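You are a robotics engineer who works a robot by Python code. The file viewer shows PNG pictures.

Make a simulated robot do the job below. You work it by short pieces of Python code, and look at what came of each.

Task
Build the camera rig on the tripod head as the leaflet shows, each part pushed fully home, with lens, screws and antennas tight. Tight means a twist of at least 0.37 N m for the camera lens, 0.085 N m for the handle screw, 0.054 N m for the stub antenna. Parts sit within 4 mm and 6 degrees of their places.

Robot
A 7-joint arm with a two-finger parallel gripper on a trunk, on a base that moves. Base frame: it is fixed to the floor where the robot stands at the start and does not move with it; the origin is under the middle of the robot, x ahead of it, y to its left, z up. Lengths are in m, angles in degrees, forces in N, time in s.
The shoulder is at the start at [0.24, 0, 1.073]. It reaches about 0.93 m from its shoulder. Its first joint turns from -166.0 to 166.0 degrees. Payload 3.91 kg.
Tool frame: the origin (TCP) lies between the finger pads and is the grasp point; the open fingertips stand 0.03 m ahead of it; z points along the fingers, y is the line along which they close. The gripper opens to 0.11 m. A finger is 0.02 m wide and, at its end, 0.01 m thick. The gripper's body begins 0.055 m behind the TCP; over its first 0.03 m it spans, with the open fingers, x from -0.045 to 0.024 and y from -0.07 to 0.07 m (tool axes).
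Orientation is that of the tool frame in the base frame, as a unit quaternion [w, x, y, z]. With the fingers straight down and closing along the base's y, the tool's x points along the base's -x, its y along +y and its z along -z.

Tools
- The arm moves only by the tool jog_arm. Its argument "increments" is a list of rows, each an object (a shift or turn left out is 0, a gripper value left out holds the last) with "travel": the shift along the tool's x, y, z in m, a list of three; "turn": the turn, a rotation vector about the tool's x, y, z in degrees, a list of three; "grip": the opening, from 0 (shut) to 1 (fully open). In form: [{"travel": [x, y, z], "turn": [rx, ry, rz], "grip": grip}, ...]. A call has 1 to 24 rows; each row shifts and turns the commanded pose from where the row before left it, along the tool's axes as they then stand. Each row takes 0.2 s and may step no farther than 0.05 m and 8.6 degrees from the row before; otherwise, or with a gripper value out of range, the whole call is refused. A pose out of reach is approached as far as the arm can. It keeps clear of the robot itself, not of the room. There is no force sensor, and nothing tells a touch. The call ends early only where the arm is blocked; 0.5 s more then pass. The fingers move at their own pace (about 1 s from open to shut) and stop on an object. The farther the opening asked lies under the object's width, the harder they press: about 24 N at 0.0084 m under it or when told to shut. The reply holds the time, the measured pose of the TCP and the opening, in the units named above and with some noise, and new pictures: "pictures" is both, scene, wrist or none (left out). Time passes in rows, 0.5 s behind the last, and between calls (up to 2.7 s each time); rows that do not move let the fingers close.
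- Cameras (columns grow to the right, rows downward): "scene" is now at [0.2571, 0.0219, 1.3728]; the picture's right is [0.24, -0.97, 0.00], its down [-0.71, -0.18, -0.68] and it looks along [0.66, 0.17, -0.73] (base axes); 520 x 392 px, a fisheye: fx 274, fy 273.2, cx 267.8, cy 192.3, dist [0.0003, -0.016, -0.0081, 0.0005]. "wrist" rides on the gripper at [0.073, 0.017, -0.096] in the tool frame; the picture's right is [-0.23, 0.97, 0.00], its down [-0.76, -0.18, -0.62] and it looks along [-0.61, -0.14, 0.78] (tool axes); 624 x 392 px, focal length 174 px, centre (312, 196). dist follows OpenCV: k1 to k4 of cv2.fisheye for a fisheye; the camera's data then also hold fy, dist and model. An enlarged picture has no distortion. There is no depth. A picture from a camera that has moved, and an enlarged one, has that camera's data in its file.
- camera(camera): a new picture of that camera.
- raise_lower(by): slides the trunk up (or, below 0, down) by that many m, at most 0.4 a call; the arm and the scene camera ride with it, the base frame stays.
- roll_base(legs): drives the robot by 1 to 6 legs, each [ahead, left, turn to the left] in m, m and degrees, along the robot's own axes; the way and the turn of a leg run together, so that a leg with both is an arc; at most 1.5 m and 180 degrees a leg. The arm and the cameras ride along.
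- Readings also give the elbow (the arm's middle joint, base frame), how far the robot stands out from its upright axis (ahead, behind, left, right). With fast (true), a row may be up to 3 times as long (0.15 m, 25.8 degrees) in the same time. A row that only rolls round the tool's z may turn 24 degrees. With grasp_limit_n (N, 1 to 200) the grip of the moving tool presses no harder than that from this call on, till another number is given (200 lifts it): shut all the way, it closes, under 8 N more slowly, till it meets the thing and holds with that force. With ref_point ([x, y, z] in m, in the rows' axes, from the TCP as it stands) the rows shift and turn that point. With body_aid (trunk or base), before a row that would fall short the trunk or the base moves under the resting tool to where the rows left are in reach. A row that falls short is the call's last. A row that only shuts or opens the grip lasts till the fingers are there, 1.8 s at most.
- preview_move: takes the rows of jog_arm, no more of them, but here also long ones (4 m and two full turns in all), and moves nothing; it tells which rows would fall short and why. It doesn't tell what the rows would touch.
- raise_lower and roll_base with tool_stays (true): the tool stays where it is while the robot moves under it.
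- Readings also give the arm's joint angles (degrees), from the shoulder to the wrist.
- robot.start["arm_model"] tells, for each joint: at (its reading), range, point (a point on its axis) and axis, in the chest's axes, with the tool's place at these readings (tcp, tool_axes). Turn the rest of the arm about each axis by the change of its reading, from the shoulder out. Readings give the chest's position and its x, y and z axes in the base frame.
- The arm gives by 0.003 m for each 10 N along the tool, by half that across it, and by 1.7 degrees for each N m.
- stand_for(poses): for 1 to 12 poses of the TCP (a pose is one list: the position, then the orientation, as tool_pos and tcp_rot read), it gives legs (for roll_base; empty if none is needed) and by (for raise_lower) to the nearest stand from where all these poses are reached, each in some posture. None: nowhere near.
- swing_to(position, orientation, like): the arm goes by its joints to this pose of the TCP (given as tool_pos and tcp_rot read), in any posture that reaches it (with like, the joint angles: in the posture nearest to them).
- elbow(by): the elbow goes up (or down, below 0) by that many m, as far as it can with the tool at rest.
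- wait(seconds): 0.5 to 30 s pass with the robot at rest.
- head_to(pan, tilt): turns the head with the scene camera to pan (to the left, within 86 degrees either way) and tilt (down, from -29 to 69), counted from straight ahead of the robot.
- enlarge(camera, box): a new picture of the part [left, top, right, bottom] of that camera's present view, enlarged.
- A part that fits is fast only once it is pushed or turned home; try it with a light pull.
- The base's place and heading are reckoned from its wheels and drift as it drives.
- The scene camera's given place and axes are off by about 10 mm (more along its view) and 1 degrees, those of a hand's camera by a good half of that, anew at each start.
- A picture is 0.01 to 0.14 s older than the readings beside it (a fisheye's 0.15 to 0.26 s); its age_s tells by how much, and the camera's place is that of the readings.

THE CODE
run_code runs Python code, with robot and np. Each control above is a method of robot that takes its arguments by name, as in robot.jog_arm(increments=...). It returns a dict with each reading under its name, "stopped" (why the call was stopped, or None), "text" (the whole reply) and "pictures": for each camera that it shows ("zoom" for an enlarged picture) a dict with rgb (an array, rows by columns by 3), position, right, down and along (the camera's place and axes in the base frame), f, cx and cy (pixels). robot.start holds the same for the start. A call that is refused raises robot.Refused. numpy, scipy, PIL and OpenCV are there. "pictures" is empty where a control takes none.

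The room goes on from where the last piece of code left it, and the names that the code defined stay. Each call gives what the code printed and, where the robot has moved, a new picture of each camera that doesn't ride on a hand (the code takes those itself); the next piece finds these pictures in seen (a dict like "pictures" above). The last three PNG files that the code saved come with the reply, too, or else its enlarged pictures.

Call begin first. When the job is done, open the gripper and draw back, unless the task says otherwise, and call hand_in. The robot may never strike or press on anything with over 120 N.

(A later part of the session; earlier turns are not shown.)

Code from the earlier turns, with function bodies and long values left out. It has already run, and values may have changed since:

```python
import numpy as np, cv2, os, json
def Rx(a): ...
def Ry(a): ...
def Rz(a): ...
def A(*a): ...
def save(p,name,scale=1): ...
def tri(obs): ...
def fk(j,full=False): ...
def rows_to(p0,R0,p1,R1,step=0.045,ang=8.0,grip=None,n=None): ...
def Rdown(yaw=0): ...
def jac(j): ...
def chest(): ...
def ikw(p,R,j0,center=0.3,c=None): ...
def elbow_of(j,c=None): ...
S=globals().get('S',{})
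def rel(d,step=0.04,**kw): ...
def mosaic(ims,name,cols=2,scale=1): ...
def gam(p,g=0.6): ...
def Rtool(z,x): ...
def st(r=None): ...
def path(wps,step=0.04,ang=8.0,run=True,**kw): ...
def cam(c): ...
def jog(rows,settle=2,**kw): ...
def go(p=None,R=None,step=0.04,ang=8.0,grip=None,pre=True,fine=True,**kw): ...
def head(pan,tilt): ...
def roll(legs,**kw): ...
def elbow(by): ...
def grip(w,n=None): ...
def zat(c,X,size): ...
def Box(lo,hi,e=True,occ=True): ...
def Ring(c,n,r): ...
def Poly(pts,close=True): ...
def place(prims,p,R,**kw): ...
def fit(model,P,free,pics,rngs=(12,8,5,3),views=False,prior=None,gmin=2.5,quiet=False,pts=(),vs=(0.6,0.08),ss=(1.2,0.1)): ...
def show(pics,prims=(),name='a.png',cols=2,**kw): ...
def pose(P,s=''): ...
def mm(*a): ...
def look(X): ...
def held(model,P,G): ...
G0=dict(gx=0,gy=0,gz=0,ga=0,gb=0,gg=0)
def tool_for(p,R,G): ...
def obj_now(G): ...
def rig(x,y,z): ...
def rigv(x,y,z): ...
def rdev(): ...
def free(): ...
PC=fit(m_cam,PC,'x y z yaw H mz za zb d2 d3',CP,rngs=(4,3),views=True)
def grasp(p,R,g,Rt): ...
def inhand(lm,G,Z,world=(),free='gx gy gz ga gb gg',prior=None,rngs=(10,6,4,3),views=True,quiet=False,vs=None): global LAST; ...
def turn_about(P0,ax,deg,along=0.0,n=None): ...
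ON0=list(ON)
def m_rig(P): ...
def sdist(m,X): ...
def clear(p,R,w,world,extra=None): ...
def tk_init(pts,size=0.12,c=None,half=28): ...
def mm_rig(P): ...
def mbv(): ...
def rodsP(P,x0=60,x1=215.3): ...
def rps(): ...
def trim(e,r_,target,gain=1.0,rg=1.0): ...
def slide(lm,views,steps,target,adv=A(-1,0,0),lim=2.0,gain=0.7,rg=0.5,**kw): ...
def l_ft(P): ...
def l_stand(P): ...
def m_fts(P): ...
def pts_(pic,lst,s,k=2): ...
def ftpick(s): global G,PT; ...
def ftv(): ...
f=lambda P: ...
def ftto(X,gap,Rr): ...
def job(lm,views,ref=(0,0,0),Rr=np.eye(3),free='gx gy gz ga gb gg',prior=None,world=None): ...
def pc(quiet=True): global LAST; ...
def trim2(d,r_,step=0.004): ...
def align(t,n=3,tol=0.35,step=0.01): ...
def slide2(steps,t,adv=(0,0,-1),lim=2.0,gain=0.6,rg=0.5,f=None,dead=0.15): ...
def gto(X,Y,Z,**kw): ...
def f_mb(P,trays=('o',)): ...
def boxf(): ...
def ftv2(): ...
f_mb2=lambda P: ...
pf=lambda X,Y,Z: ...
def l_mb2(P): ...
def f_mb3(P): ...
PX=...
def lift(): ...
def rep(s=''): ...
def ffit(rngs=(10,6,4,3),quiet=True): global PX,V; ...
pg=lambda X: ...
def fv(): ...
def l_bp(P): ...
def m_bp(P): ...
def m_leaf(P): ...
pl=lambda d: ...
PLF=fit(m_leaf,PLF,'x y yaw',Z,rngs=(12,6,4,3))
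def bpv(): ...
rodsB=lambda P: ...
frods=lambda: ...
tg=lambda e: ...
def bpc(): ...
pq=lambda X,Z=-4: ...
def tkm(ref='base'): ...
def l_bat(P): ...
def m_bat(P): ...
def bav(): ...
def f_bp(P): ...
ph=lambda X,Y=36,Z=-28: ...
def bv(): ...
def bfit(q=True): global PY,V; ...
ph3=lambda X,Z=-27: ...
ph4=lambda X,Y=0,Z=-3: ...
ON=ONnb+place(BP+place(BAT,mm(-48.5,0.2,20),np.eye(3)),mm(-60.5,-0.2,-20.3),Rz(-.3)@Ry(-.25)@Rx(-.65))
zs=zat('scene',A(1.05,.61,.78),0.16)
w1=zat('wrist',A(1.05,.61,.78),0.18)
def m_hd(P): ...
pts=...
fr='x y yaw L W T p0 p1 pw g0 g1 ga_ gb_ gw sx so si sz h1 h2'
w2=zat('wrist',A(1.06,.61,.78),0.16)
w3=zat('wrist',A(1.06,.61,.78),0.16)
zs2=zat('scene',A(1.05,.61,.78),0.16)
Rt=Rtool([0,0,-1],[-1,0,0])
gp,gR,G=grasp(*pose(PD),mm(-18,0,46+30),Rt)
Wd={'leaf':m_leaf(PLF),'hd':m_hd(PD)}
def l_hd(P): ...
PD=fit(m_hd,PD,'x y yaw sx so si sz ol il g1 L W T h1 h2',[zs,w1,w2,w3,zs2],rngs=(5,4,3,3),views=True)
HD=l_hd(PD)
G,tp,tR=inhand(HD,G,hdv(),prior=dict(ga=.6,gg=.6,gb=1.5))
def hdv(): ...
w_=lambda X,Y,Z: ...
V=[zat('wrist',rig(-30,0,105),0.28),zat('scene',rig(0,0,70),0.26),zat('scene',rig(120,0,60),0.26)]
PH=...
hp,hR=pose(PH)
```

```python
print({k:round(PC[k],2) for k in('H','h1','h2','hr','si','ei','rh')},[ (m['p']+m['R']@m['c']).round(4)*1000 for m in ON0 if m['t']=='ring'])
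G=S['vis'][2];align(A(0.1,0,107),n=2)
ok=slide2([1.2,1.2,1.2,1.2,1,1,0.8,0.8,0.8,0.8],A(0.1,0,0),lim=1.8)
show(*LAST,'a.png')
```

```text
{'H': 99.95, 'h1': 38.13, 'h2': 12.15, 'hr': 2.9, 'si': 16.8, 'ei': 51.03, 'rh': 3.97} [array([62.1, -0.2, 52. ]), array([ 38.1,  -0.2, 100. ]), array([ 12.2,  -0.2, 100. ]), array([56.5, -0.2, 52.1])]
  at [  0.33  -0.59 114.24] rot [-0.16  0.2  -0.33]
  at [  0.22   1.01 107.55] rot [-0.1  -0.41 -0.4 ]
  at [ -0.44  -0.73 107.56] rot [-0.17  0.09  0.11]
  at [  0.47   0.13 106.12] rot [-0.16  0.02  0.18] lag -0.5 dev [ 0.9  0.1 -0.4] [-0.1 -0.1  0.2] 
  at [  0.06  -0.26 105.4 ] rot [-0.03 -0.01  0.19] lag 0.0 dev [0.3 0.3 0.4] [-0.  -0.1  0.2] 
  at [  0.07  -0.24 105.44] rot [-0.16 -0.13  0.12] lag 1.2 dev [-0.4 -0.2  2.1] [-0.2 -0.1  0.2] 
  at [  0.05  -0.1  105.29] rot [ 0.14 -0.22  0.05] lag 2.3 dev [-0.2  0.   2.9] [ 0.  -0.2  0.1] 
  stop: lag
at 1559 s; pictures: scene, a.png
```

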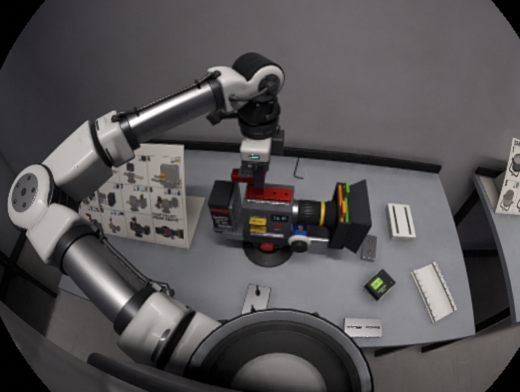

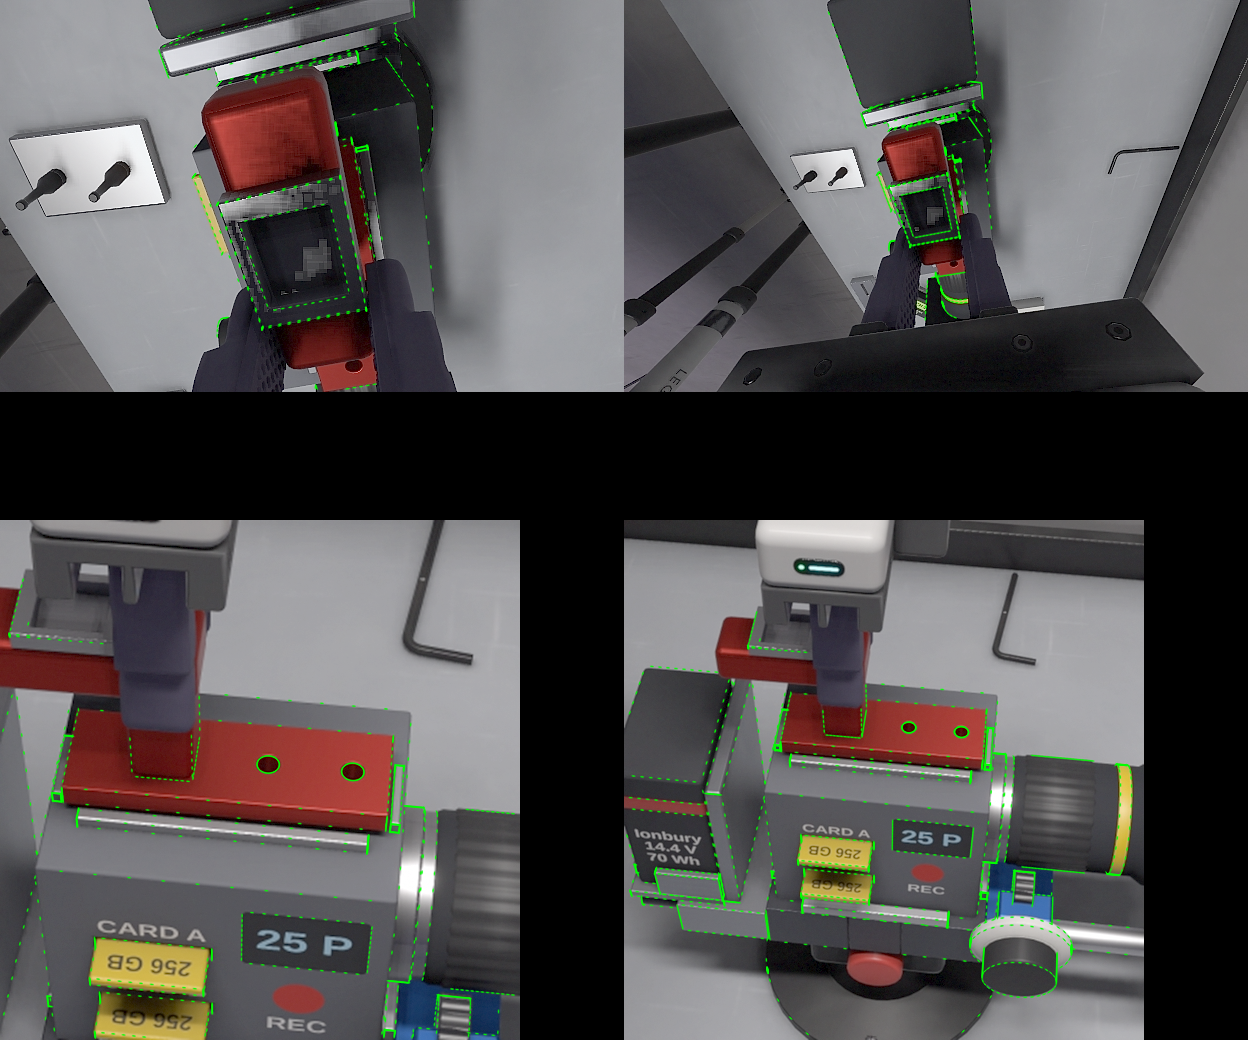

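```python
rel(rigv(0,0,3.2),step=0.004);rel(rigv(0,-1.0,0));print(pc(),rdev()[0].round(1))
ok=slide2([1,1,1,1,1,0.8,0.8,0.8,0.8,0.8],A(0.1,-1.1,0),lim=1.8)
show(*LAST,'a.png')
```

```text
(array([  0.11,  -0.7 , 106.42]), array([ 0.09, -0.06, -0.04])) [0.2 1.1 0.1]
  at [  0.23  -0.75 104.42] rot [ 0.07 -0.07 -0.22] lag -1.0 dev [-0.1 -0.   0.1] [ 0.1 -0.   0.1] 
  at [  0.26  -1.07 104.41] rot [ 0.66 -0.01 -0.11] lag -0.0 dev [ 0.8 -0.4  0.8] [ 0.3  0.1 -0.2] 
  at [ -0.49  -0.7  102.64] rot [-0.03 -0.13 -0.31] lag -0.8 dev [0.1 0.3 0.3] [ 0.5 -0.1  0. ] 
  at [ -0.38  -0.74 102.56] rot [-0.04 -0.2   0.46] lag 0.1 dev [-0.6  0.1  0.8] [ 0.  -0.1  0.3] 
  at [ -0.    -1.04 101.63] rot [-0.13  0.4  -0.25] lag 0.2 dev [0.2 0.9 1.1] [ 0.2  0.3 -0.1] 
  at [  0.39  -0.61 101.15] rot [ 0.04 -0.02 -0.04] lag 0.5 dev [0.2 0.3 1.4] [0.4 0.2 0. ] 
  at [  0.43  -0.94 101.28] rot [ 0.41 -0.    0.1 ] lag 1.5 dev [0.4 0.6 2.1] [ 0.4  0.2 -0. ] 
  at [  0.44  -1.14 101.38] rot [-0.1  -0.03  0.11] lag 2.4 dev [0.6 0.9 2.6] [ 0.3  0.1 -0. ] 
  stop: lag
at 1566 s; pictures: scene, a.png
```

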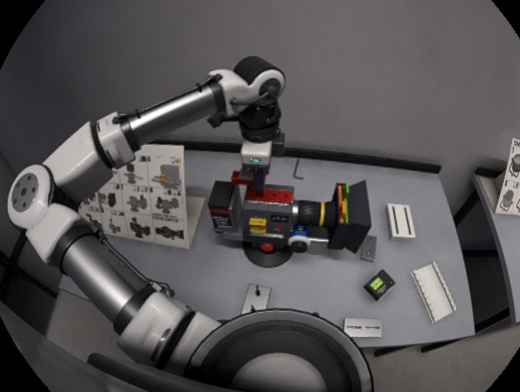

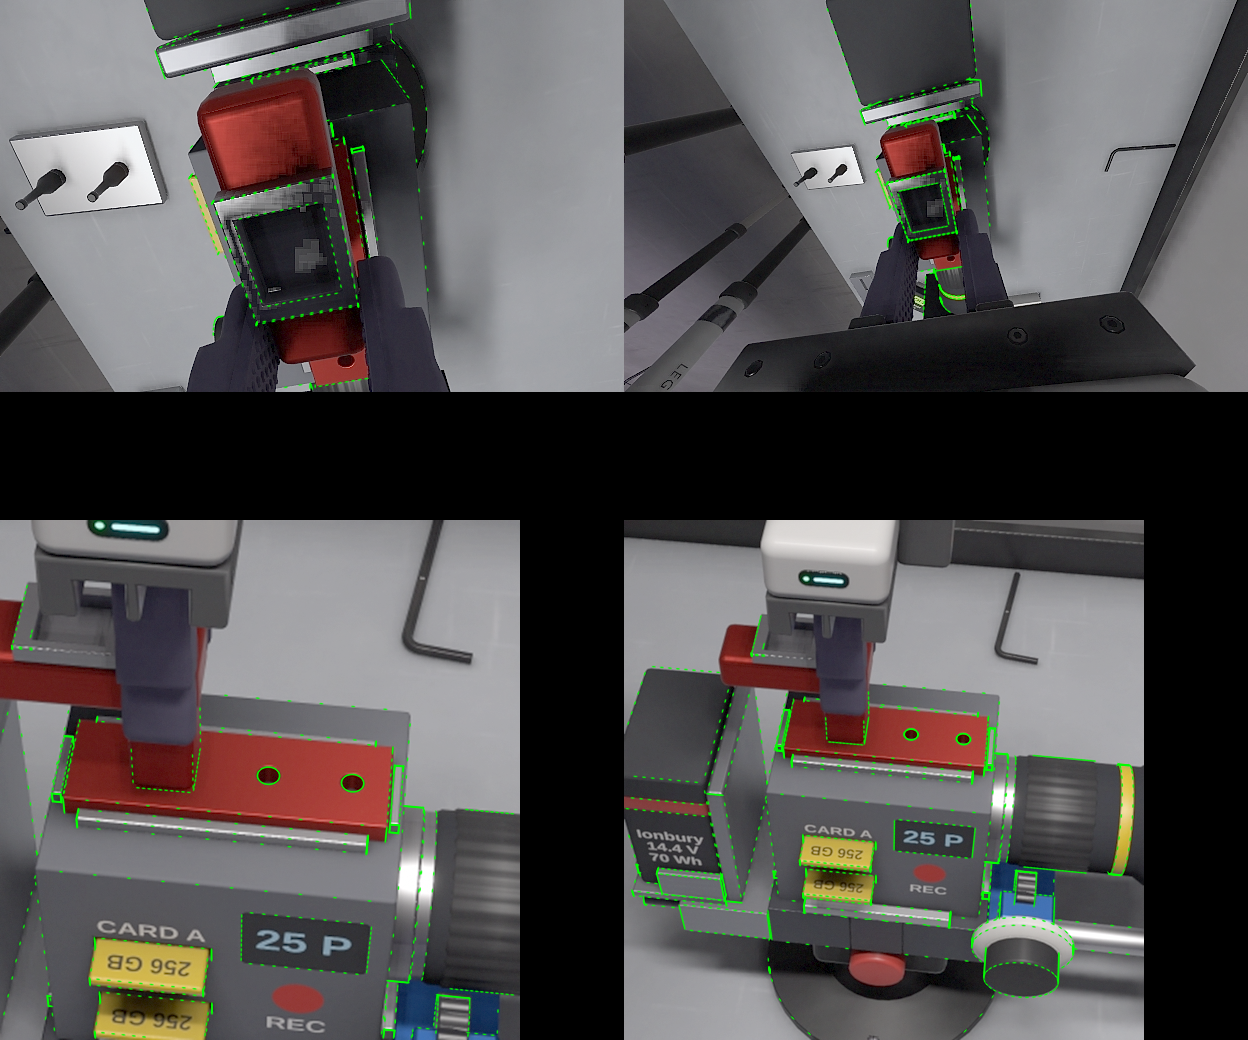

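```python
T=tk_init(dict(base=rig(35,-38,75),h1=rig(38,0,107.5),h2=rig(12,0,107.5),rear=rig(-50,-16,107)),size=0.12,half=16)
for i in range(5):
    rel(rigv(0,0,-0.8));dv,dr=rdev();print(dv.round(1),dr.round(2),tkm())
    if dv[2]>5.8: break
rel(rigv(0,0,dv[2]-1.2),step=0.003);print(rdev()[0].round(1),tkm())
print(grip(0.045),tkm());free();rel([0,0,0.045],step=0.015);print(tkm())
def f_hd(P): return m_rig(P)+place(place(HD,mm(P['X'],P['Y'],P['Z']),Rz(P['c'])@Ry(P['b'])@Rx(P['a'])),*pose(P))
PZ=dict(PH,X=0,Y=0,Z=100,a=0,b=0,c=0)
Rv_=hR@Rtool([0,0,-1],[0,-1,0]);V=[]
go(rig(8,73,215),Rv_);go(rig(8,73,160),Rv_);st();V=[zat('wrist',rig(25,0,105),0.07),zat('wrist',rig(0,0,105),0.2),zat('scene',rig(10,0,115),0.14)]
PZ=fit(f_hd,PZ,'x y z yaw X Y Z a b c',V,rngs=(8,5,3),views=True,prior=dict(x=1,y=1,z=.5,yaw=.2),gmin=1.5);show(V,f_hd(PZ),'a.png');save(gam(V[0],.45),'b.png',2)
```

```text
[0.6 0.9 3.4] [ 0.28  0.11 -0.04] h1 [-0.01 -0.01] h2 [-0.02  0.  ] rear [-0.05 -0.01]
[0.6 0.9 4.2] [ 0.28  0.11 -0.04] h1 [-0.02 -0.02] h2 [-0.04 -0.01] rear [-0.05 -0.01]
[0.6 0.9 5. ] [ 0.28  0.11 -0.04] h1 [-0.01  0.  ] h2 [-0.01  0.01] rear [-0.02  0.  ]
[0.5 1.2 5.9] [ 0.29  0.11 -0.04] h1 [-0.01  0.  ] h2 [-0.01  0.02] rear [0.   0.01]
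[0.5 1.4 1.3] h1 [ 0.   -0.09] h2 [-0.03 -0.08] rear [-0.11 -0.09]
0.0444 h1 [ 0.01 -0.06] h2 [-0.02 -0.05] rear [-0.1  -0.06]
h1 [-0.01 -0.01] h2 [-0.01 -0.03] rear [-0.05 -0.06]
t 1577.7 p [0.8871 0.3251 1.0286] z [-0.002  0.002 -1.   ] y [-0.054  0.999  0.002] w 0.0444 j [ -64  105   87  110 -105  -87  -48] elb [0.61 0.56 1.25] 
fit n 2128 med 0.44 inl 0.83 | x=814.28(0.49) y=328.16(0.49) z=868.74(0.38) yaw=-86.73(0.07) X=0.50(0.09) Y=-0.83(0.14) Z=100.80(0.19) a=-0.46(0.24) b=-0.15(0.12) c=0.24(0.19)
   ('s', 55, 1127) [ 0.01 -0.36  0.97  0.04  0.01 -0.03]
   ('v', 1127) [-0.13  0.33 -0.14  0.05  0.07  0.  ]
at 1578 s; pictures: scene, a.png, b.png
```

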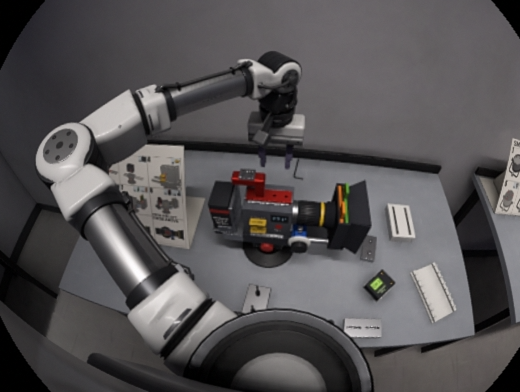

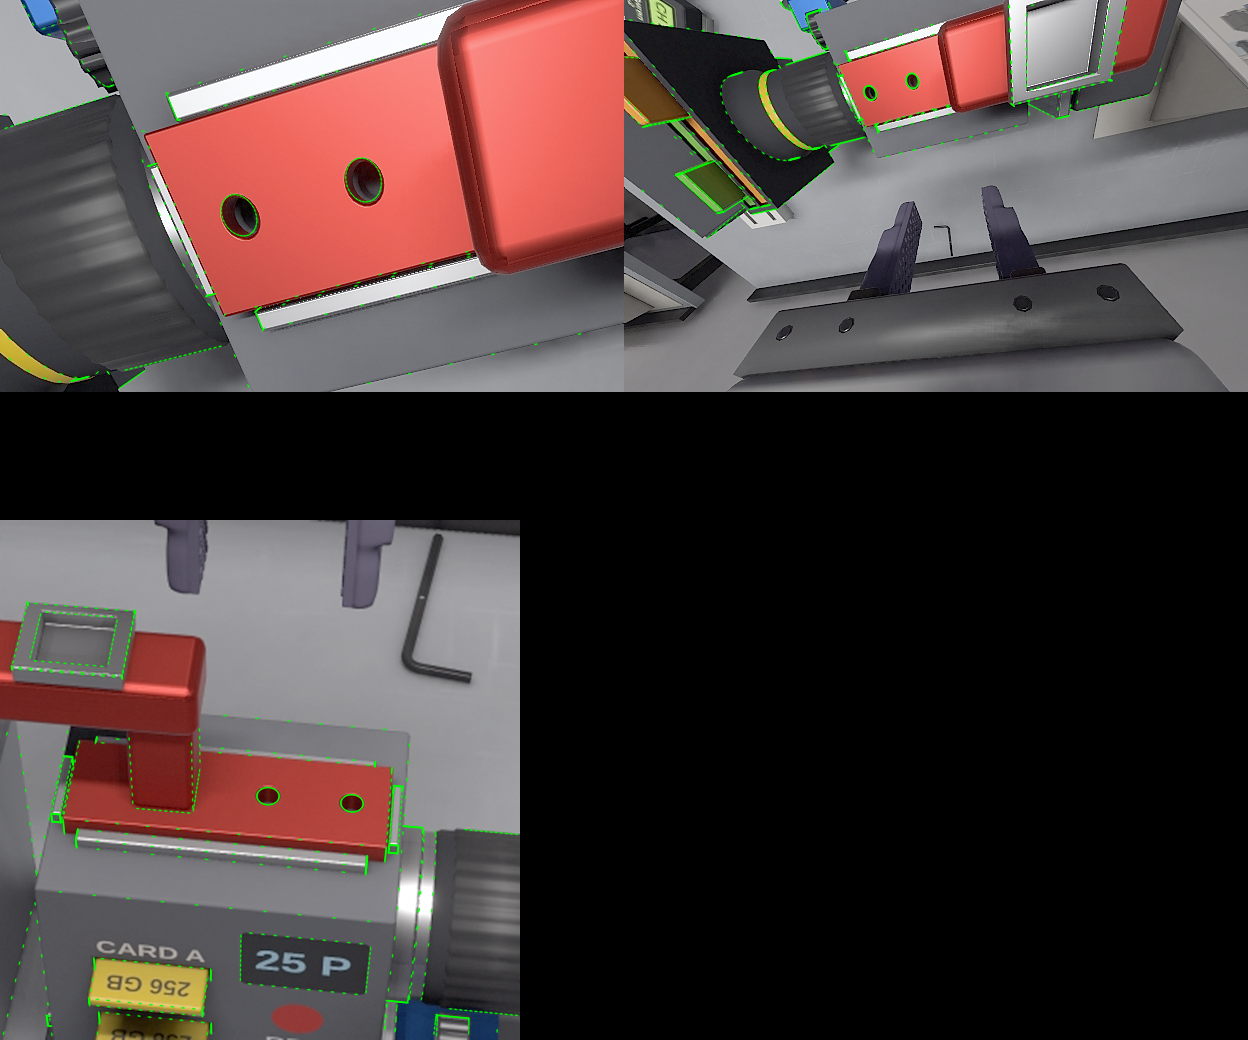

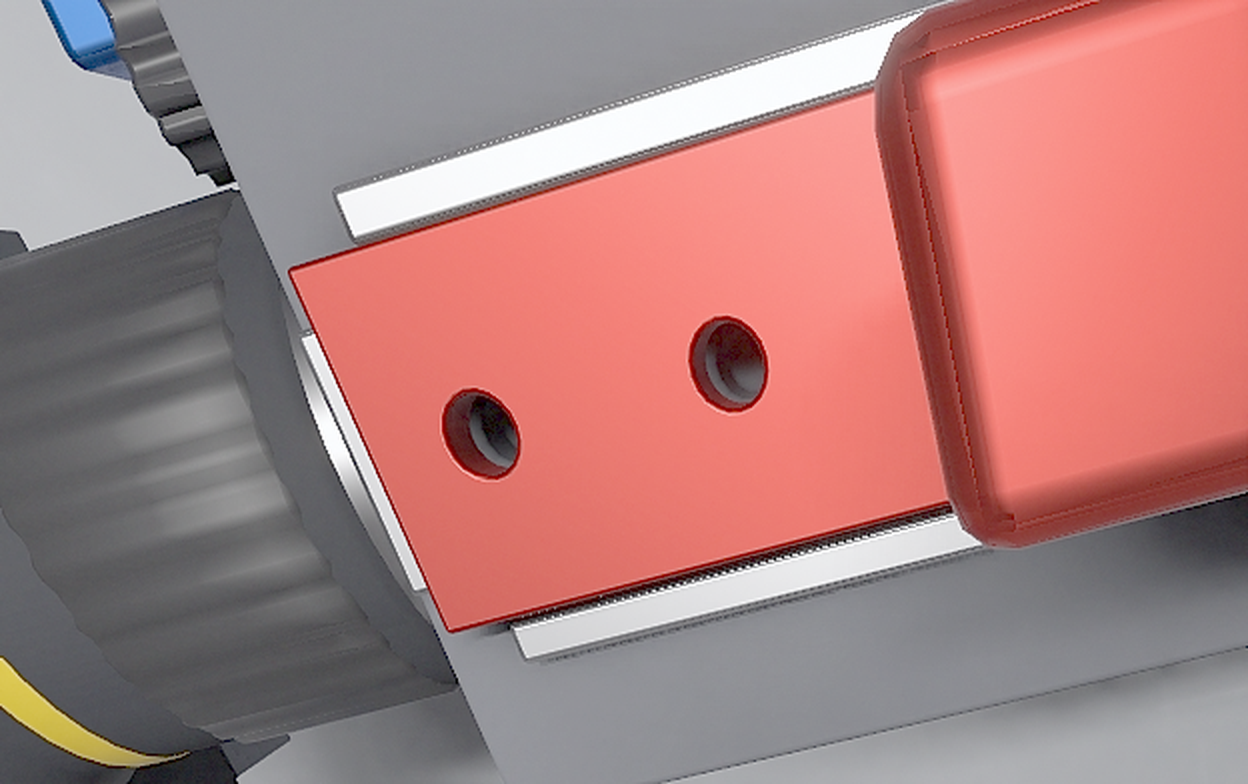

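```python
import time,inspect
print(st())
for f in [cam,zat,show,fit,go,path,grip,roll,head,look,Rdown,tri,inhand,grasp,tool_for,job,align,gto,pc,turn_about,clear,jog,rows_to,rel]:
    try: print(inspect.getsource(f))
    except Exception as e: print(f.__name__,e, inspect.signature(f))
```

```text
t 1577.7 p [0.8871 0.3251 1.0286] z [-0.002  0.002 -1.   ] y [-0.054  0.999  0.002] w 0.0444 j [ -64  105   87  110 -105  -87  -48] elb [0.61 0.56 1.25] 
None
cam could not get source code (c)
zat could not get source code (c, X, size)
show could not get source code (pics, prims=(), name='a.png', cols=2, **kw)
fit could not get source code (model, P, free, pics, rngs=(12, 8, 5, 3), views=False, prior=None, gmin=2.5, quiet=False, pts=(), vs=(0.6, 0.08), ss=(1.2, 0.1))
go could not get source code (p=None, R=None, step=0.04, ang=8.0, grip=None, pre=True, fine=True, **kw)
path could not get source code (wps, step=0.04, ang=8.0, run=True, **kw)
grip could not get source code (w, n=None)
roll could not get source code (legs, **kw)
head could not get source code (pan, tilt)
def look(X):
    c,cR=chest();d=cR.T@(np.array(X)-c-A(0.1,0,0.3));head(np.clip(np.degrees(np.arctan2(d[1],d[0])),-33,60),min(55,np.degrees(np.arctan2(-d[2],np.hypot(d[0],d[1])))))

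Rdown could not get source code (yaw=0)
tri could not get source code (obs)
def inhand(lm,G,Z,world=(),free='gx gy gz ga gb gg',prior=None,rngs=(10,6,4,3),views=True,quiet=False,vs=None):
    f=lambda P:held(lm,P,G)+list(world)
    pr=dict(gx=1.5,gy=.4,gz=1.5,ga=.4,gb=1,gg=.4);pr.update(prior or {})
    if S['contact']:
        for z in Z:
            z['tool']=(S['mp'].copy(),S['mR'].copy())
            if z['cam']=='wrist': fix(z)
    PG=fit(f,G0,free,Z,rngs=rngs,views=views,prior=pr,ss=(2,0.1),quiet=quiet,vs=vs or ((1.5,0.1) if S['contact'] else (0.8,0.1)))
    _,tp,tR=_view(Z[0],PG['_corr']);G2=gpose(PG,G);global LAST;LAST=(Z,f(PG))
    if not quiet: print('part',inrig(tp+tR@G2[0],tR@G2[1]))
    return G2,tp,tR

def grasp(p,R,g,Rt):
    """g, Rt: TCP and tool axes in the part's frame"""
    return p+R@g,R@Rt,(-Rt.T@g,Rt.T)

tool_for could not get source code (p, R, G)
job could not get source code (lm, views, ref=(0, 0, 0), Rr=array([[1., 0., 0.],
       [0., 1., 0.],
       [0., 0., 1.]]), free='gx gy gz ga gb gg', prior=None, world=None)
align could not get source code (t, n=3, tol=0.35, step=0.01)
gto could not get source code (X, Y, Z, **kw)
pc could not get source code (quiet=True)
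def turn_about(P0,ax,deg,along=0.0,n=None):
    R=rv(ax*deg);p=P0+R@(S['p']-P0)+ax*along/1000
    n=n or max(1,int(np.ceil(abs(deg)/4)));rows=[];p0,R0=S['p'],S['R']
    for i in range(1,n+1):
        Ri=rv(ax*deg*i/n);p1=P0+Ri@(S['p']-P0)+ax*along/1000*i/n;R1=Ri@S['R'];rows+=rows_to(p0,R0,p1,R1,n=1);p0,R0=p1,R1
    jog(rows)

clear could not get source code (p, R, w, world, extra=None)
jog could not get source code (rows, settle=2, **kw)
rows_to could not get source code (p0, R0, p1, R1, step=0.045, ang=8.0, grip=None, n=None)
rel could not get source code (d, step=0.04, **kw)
at 1578 s; pictures: none, as the robot has not moved
```

View /workdir/runs/start0/keep/leaf_right.jpg

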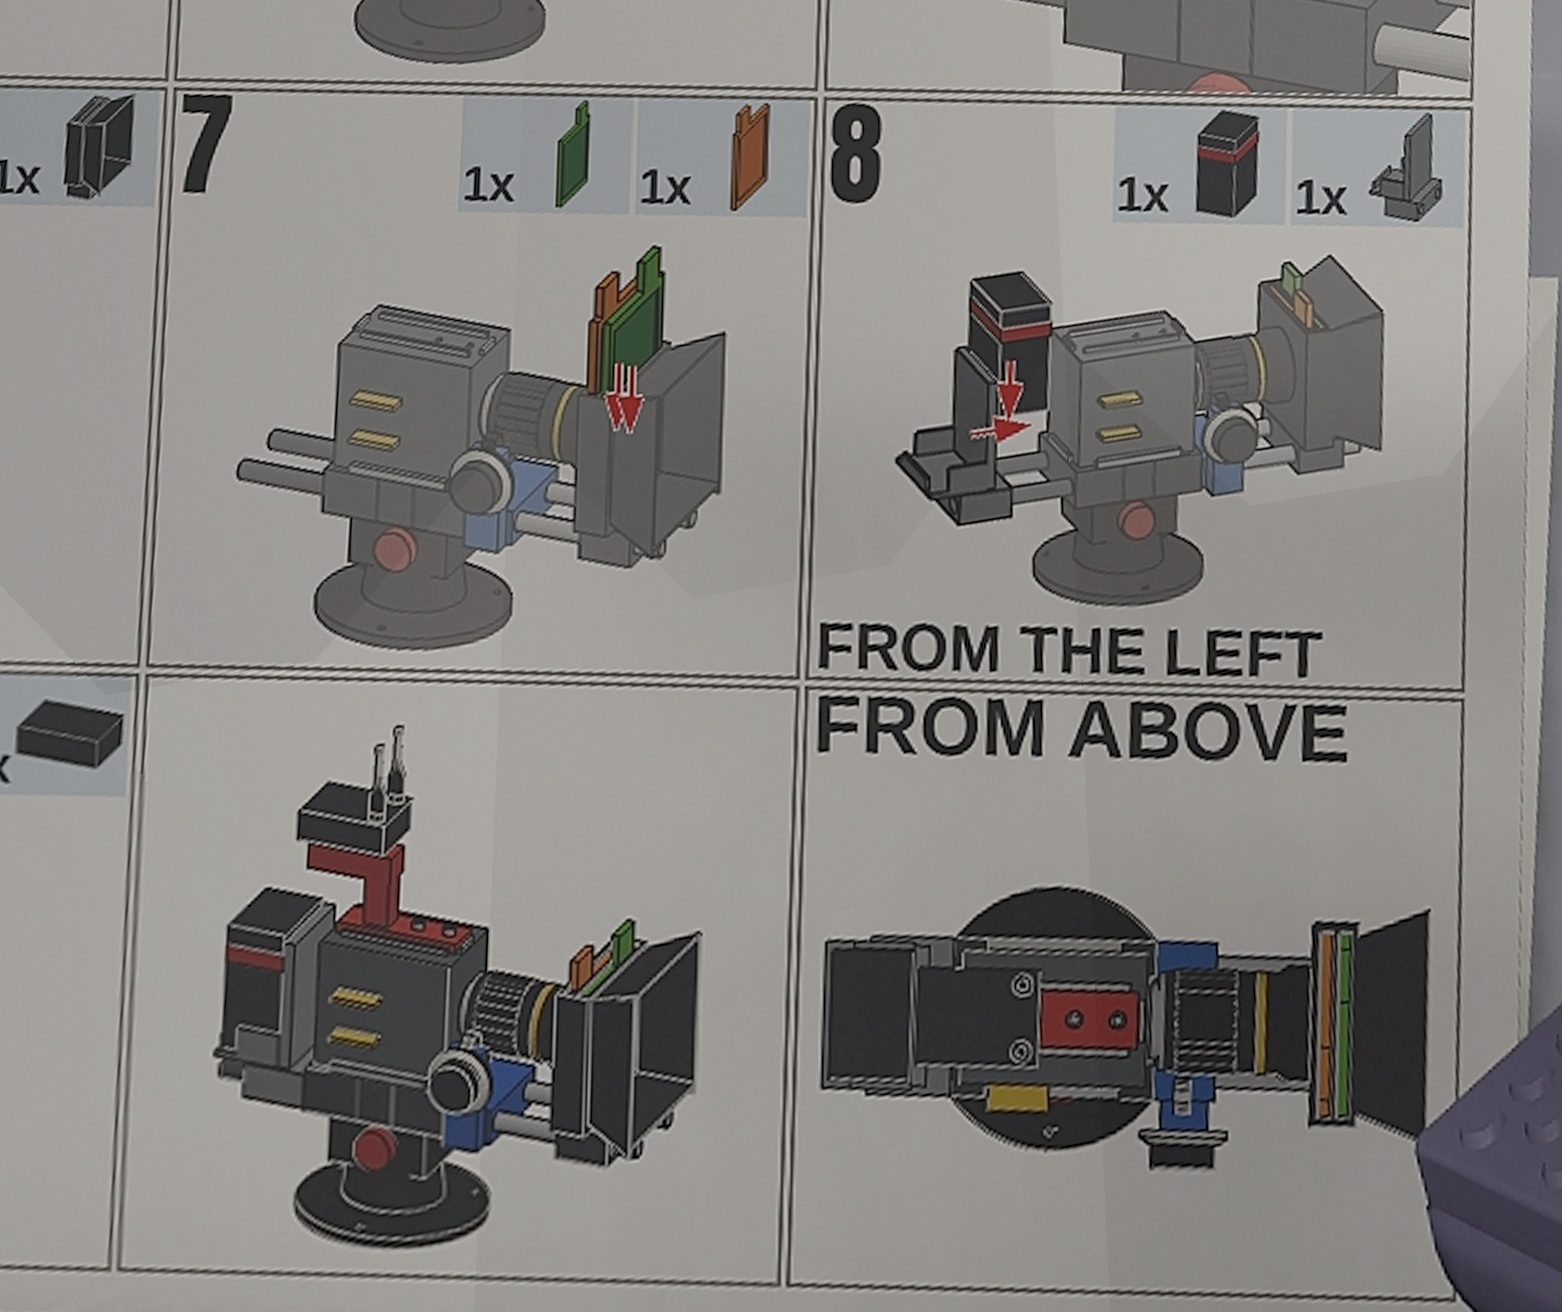

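View /workdir/runs/start0/keep/leaf_left.jpg

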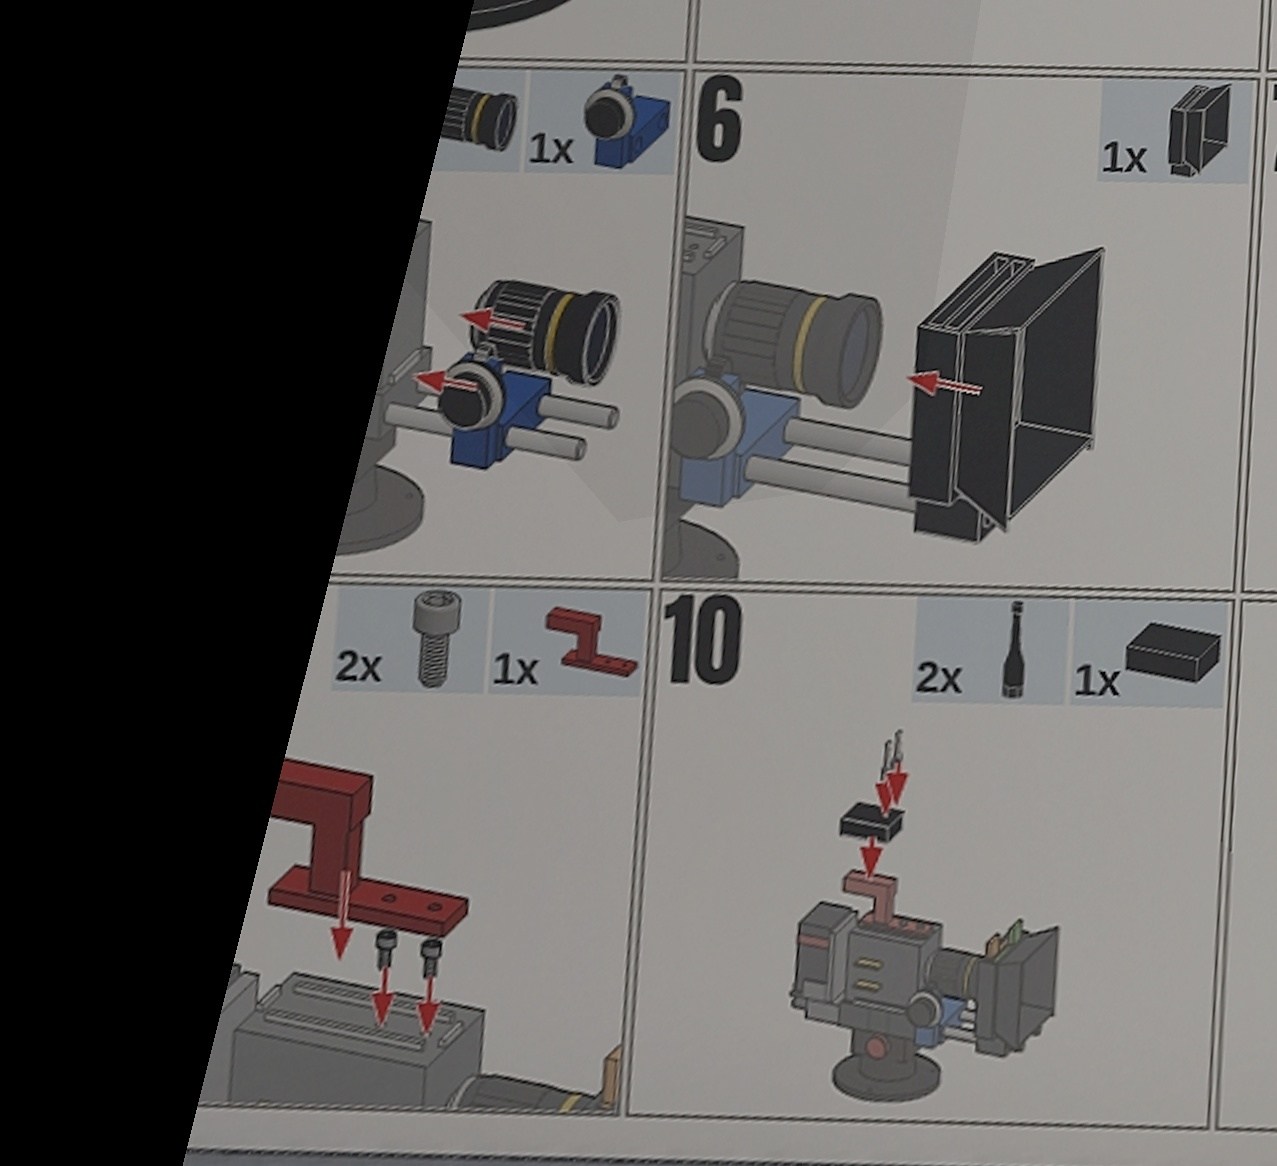

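```python
import os
s=cam('scene');w=cam('wrist')
mosaic([gam(s),gam(w)],'a.png',2,1.5)
print(S['r']['text'])
print(s['position'])
```

```text
t: 1577.7
tool_pos: [0.8866, 0.3257, 1.0295]
tcp_rot: [-0.001, -0.027, 1.0, 0.0]
gripper_width: 0.0444
joint angles: [-64.1, 105.3, 87.3, 110.2, -105.2, -87.4, -48.3]
elbow: [0.611, 0.5554, 1.2455]
joints allow a turn about the tool's z of: [220.0, -130.0]
trunk travel left (down, up): [-0.66, 0.022]
robot x, y, heading: [0.188, 0.2572, 0.6]
stands out: [0.749, 0.34, 0.371, 0.34]
chest position: [0.3299, 0.2552, 1.1472]
chest axes: [[0.9999, 0.0146, 0.0], [-0.0146, 0.9999, 0.0001], [0.0, -0.0001, 1.0]]
head pan, tilt: [9.4, 50.6]
[0.4431 0.2659 1.4447]
at 1578 s; pictures: a.png
```

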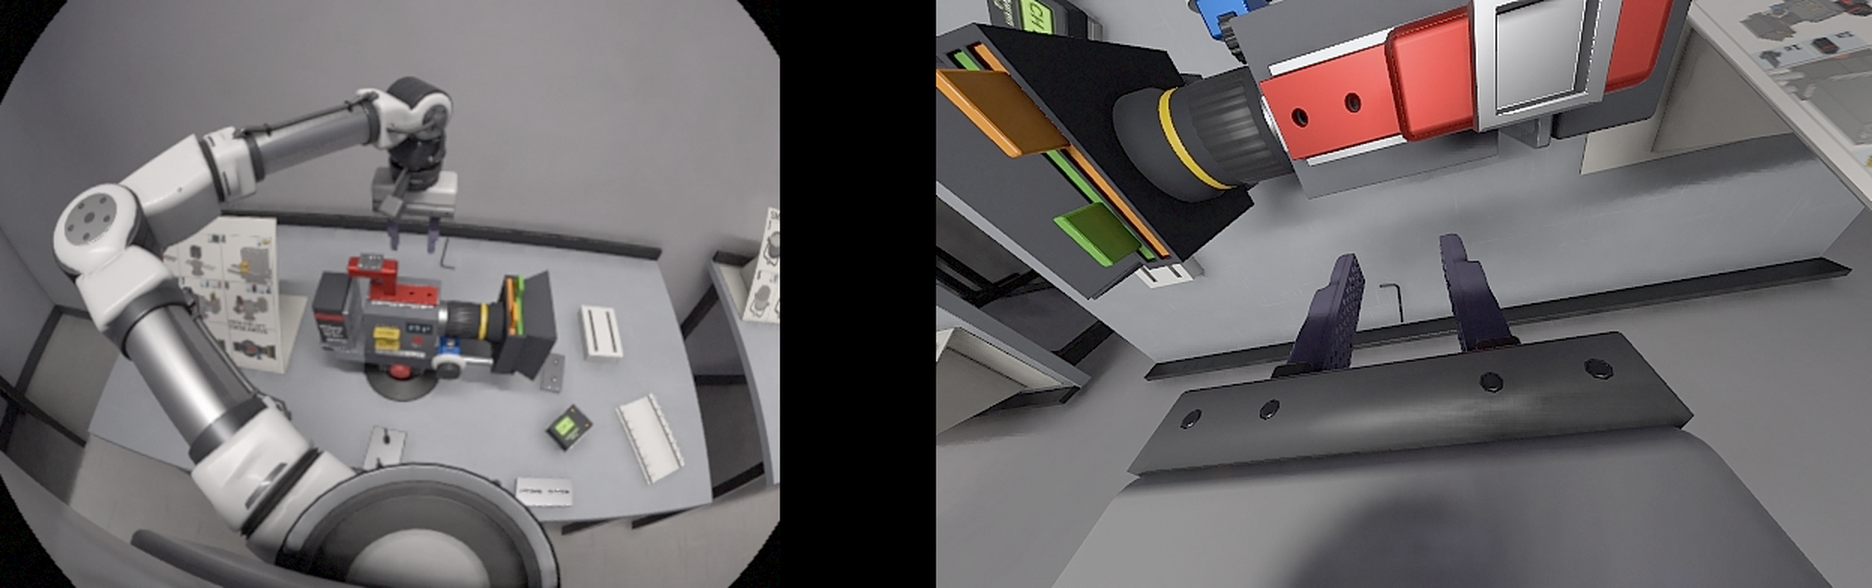

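```python
Z=[zat('scene',A(0.85,0.04,0.77),0.12),zat('scene',A(0.73,0.01,0.78),0.16),zat('scene',A(0.63,0.333,0.79),0.14),zat('scene',A(1.11,0.29,0.75),0.16)]
mosaic([gam(z) for z in Z],'a.png',2)
print(Z[0]['rgb'].shape, {k:v for k,v in PX.items() if k!='_corr'})
print(len(ON), rig(152.7+70,0,0))
```

```text
(520, 520, 3) {'x': 817.3295402384015, 'y': 327.6906899674345, 'z': 869.0498845198454, 'yaw': -86.93681578698109, 'L': 120.0, 'W': 90.0, 'H': 35.0, 'hy': 30.0, 'hz': 20.248626545159183, 'hr': 7.89732619555641, 'px': 30.0, 'py': 20.0, 'sl': 39.64065257600109, 'si': 39.11628514026354, 'so': 44.715563001201254, 'ei': 56.3352940893413, 'eo': 59.82953636436038, 'el': 24.749720061952896, 'rh': 6.506776338027304, 'T': 117.741120823796, 'dh': 5.928233971419568, 'dr': 74.77436819131887, 'gx': 0.0, 'gy': 0.0, 'gz': 0.0, 'ga': 0.0, 'gb': 0.0, 'gg': 0.0, 'X': 152.9496582127722, 'Y': 0.17335860279024104, 'Z': -20.85475258161869, 'a': 0.014054734107965712, 'b': -0.08518152876821423, 'c': 0.09577756937687731, 'Ya': 30.72235014984536, 'Yb': -30.22268566526245, 'Za': -22.616935008613062, 'Zb': -21.416571877770522, 'FX': 78.11401330975619, 'FZ': -21.53672022618218, 'Fb': 1.4866607609179385, 'dxo': 0.5754425783926469, 'dyo': -1.2317740749346522, 'dzo': -1.8405793354102056, 'dxg': 0.6108783489770305, 'dyg': 0.045773630071558075, 'dzg': -2.1572630259060928, 'Xa': 214.07088135535332, 'Xb': 214.26074450073642, 'Hb2': 14.618506482219857, 'Hb': 7.5}
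110 [0.8266 0.1065 0.8688]
at 1578 s; pictures: a.png
```

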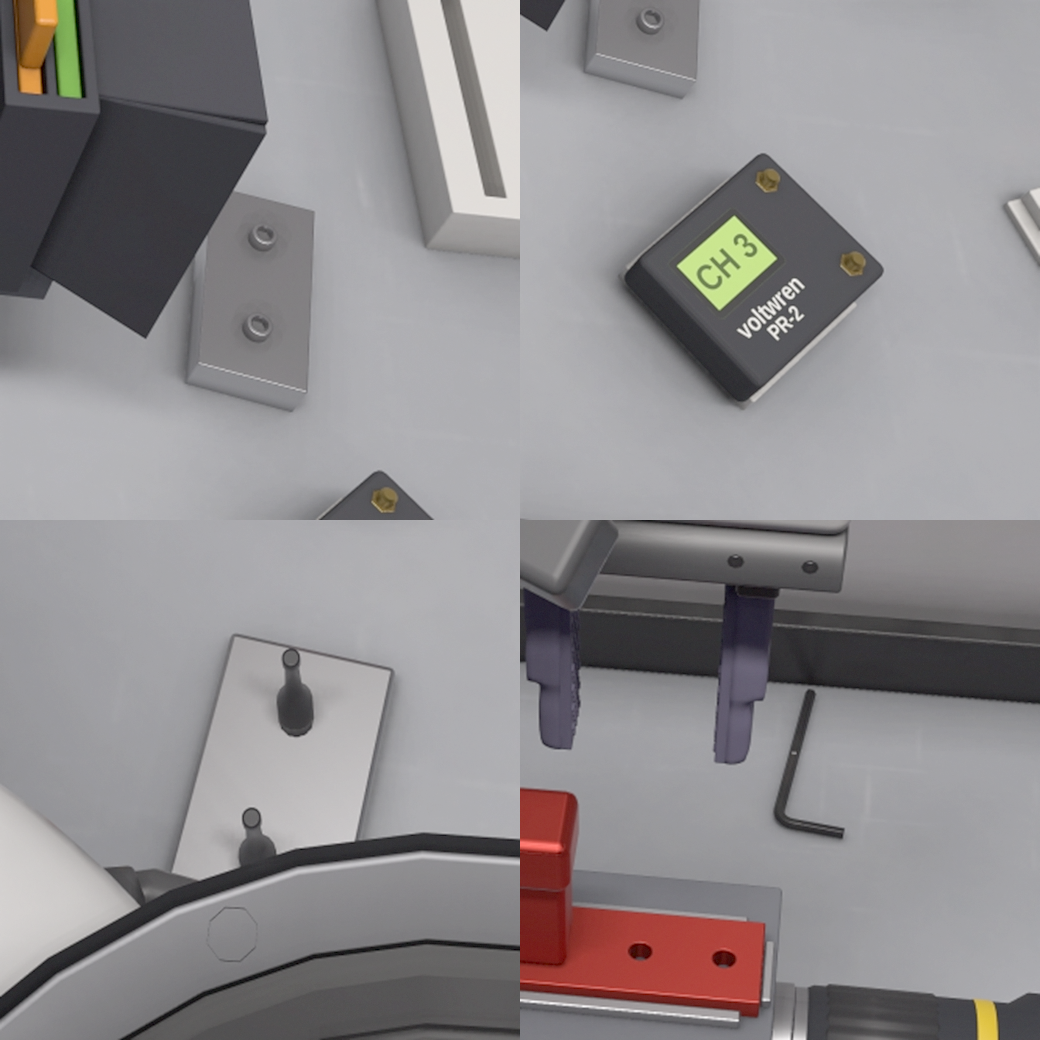

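```python
PD['g1']=66.0
for k in('x','y','z','yaw'): PH[k]=PZ[k]
hp,hR=pose(PH)
def l_hd2(P):
    m=l_hd(P);m[2]=Box(mm(P['ga_'],-12.7,P['g0']),mm(P['gb_'],12.7,66),e=False);return m
ON_nohd=list(ON)
HDp=place(l_hd2(PD),mm(0.5,-0.7,100),Rz(0.2))
ON+=HDp
print(len(m_rig(PH)))
def armclear(j,world,r=(0.075,0.06)):
    cp,cR=chest();p,R,pts,axs=fk(j,True);P=[cp+cR@x for x in pts];o={}
    for nm,a,b,rr in(('upper',P[1],P[3],r[0]),('fore',P[3],P[5],r[1])):
        X=a+(b-a)*np.linspace(0,1,30)[:,None]
        o[nm]=round(float(min(sdist(m,X).min() for m in world if m['t'] in('box','cyl'))-rr)*1000)
    return o
W=dict(rig=m_rig(PH),leaf=m_leaf(PLF))
j=S['j'].copy()
for p,R in[(A(0.887,0.325,1.12),Rdown(3)),(A(0.86,0.15,1.12),Rdown(45)),(A(0.85,0.0,1.12),Rdown(90)),(A(0.85,0.01,0.95),Rdown(90)),(A(0.85,0.02,0.86),Rdown(90)),(A(0.85,0.04,0.80),Rdown(90))]:
    j,e=ikw(p,R,j);print(p,j.round(),round(e,4),elbow_of(j).round(2),clear(p,R,0.03,W),armclear(j,W['rig']))
s=cam('scene');show([zat('scene',rig(50,0,60),0.45)],m_rig(PH))
```

```text
140
[0.887 0.325 1.12 ] [ -63.  105.   75.  105. -109. -100.  -48.] 0.0 [0.61 0.55 1.25] {} {'upper': 231, 'fore': 197}
[0.86 0.15 1.12] [ -43.  106.   74.  109. -110.  -99. -114.] 0.0 [0.7  0.47 1.25] {} {'upper': 170, 'fore': 178}
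[0.85 0.   1.12] [ -20.  109.   80.   99. -111.  -97. -170.] 0.0 [0.76 0.35 1.27] {} {'upper': 157, 'fore': 175}
[0.85 0.01 0.95] [ -22.   96.   93.  107.  -95.  -85. -172.] 0.0076 [0.77 0.36 1.18] {} {'upper': 68, 'fore': 82}
[0.85 0.02 0.86] [ -24.   80.   95.  106.  -79.  -88. -172.] 0.0009 [0.77 0.37 1.08] {} {'upper': -22, 'fore': -10}
[0.85 0.04 0.8 ] [ -28.   67.   94.  105.  -67.  -92. -167.] 0.0 [0.74 0.38 1.01] {'body/rig': 22.6, 'wrist/rig': 14.1} {'upper': -24, 'fore': -50}
at 1578 s; pictures: a.png
```

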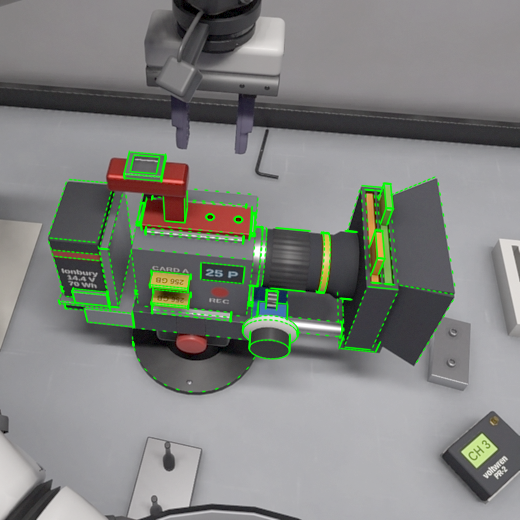

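```python
def armclear(j,world,c=None,r=(0.075,0.06)):
    cp,cR=c or chest();p,R,pts,axs=fk(j,True);P=[cp+cR@x for x in pts];o={}
    for nm,a,b,rr in(('upper',P[1],P[3],r[0]),('fore',P[3],P[5],r[1])):
        X=a+(b-a)*np.linspace(0,1,30)[:,None]
        o[nm]=round(float(min(sdist(m,X).min() for m in world if m['t'] in('box','cyl'))-rr)*1000)
    return o
def nullsweep(p,R,j0,c,n=14,d=4):
    out=[]
    j0,e=ikw(p,R,j0,c=c)
    for sg in(1,-1):
        j=j0.copy();prev=None
        for k in range(n*2):
            _,_,Jm=jac(j);v=np.linalg.svd(Jm)[2][-1]
            if prev is None: v=v*sg*np.sign(v[1]+1e-9)
            elif v@prev<0: v=-v
            prev=v;j2,e=ikw(p,R,j+v*d*2,center=0,c=c)
            if e>5e-4 or np.abs(j2-j).max()<0.5: break
            j=j2;out.append((sg*(k+1),j.copy()))
    return sorted(out+[(0,j0)],key=lambda a:a[0])
cp,cR=chest()
for bx,by in[(0.188,0.257),(0.188,0.12),(0.15,0.05),(0.10,0.12)]:
    c=(cp+A(bx-0.188,by-0.257,0),cR);print('base',bx,by)
    for k,j in nullsweep(A(0.85,0.04,0.80),Rdown(90),A(-28,67,94,105,-67,-92,-160),c)[::2]:
        if k>=-2: print('  ',k,j.round(),elbow_of(j,c).round(2),armclear(j,W['rig'],c))
```

```text
base 0.188 0.257
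   -1 [ -28.   62.   91.  105.  -63.  -96. -165.] [0.73 0.38 0.98] {'upper': -27, 'fore': -59}
   1 [ -27.   71.   97.  105.  -70.  -88. -169.] [0.75 0.39 1.03] {'upper': -24, 'fore': -41}
   3 [ -26.   80.  104.  105.  -77.  -79. -171.] [0.76 0.38 1.08] {'upper': -22, 'fore': -25}
base 0.188 0.12
   -1 [ -50.   67.   98.  114.  -66.  -92. -155.] [0.67 0.35 1.  ] {'upper': 38, 'fore': -49}
   1 [ -48.   77.  104.  114.  -72.  -83. -158.] [0.69 0.36 1.06] {'upper': 39, 'fore': -30}
   3 [ -45.   86.  109.  114.  -78.  -74. -161.] [0.7  0.35 1.11] {'upper': 44, 'fore': -18}
   5 [ -41.   95.  116.  114.  -84.  -65. -162.] [0.72 0.34 1.16] {'upper': 73, 'fore': -9}
   7 [ -37.  103.  122.  114.  -90.  -55. -163.] [0.73 0.31 1.21] {'upper': 114, 'fore': -2}
   9 [ -31.  110.  130.  114.  -96.  -46. -162.] [0.74 0.28 1.25] {'upper': 157, 'fore': 4}
   11 [ -25.  116.  138.  114. -102.  -38. -160.] [0.74 0.24 1.28] {'upper': 196, 'fore': 8}
   13 [ -18.  121.  146.  114. -110.  -31. -157.] [0.74 0.21 1.31] {'upper': 221, 'fore': 11}
base 0.15 0.05
   -1 [ -55.   71.   98.  108.  -69.  -89. -144.] [0.61 0.31 1.02] {'upper': 100, 'fore': -34}
   1 [ -53.   80.  104.  108.  -76.  -80. -146.] [0.63 0.32 1.07] {'upper': 105, 'fore': -23}
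   3 [ -51.   89.  110.  108.  -82.  -71. -148.] [0.64 0.31 1.13] {'upper': 110, 'fore': -13}
   5 [ -47.   97.  117.  108.  -88.  -62. -149.] [0.66 0.29 1.18] {'upper': 130, 'fore': -5}
   7 [ -42.  105.  125.  108.  -95.  -53. -149.] [0.67 0.27 1.22] {'upper': 160, 'fore': 2}
   9 [ -37.  111.  132.  108. -102.  -45. -147.] [0.68 0.24 1.26] {'upper': 194, 'fore': 7}
   11 [ -31.  116.  140.  108. -110.  -38. -144.] [0.69 0.21 1.28] {'upper': 226, 'fore': 10}
   13 [ -25.  120.  147.  108. -118.  -32. -140.] [0.69 0.18 1.3 ] {'upper': 238, 'fore': 11}
base 0.1 0.12
   -2 [ -41.   66.   90.   96.  -66.  -93. -144.] [0.61 0.31 1.  ] {'upper': 90, 'fore': -40}
   0 [ -40.   74.   97.   96.  -74.  -85. -147.] [0.63 0.32 1.05] {'upper': 95, 'fore': -29}
   2 [ -39.   83.  104.   96.  -81.  -77. -149.] [0.64 0.32 1.09] {'upper': 98, 'fore': -20}
   4 [ -36.   91.  112.   96.  -88.  -68. -149.] [0.65 0.31 1.14] {'upper': 110, 'fore': -11}
   6 [ -32.   98.  120.   96.  -96.  -60. -149.] [0.66 0.29 1.18] {'upper': 134, 'fore': -4}
   8 [ -28.  105.  128.   96. -104.  -52. -147.] [0.67 0.27 1.22] {'upper': 164, 'fore': 2}
   10 [ -23.  110.  136.   96. -113.  -45. -144.] [0.67 0.24 1.25] {'upper': 195, 'fore': 7}
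   12 [ -17.  115.  144.   96. -122.  -39. -140.] [0.67 0.21 1.27] {'upper': 225, 'fore': 9}
at 1578 s; pictures: none, as the robot has not moved
```

```python
free()
go(A(0.887,0.325,1.13),Rdown(3));st()
elbow(0.06);st()
roll([[-0.03,-0.24,0]]);st();print(S['r']['robot x, y, heading'])
look(A(0.85,0.15,0.85))
s=cam('scene');w=cam('wrist');mosaic([gam(s),gam(w)],'a.png',2,1.5)
```

```text
t 1579.8 p [0.8869 0.3251 1.1301] z [-0.001  0.001 -1.   ] y [-0.053  0.999  0.002] w 0.0444 j [ -64  112   78  104 -114  -96  -46] elb [0.6  0.54 1.29] 
t 1581.2 p [0.8869 0.3251 1.1301] z [-0.001  0.001 -1.   ] y [-0.053  0.999  0.002] w 0.0444 j [ -66  124   86  104 -123  -86  -40] elb [0.58 0.52 1.35] 
None []
base [0.167, 0.0167, 1.0]
t 1585.0 p [0.8628 0.0884 1.1296] z [-0.002  0.003 -1.   ] y [-0.054  0.999  0.003] w 0.0444 j [ -66  124   86  104 -123  -86  -40] elb [0.56 0.28 1.35] 
[0.167, 0.0167, 1.0]
at 1587 s; pictures: scene, a.png
```

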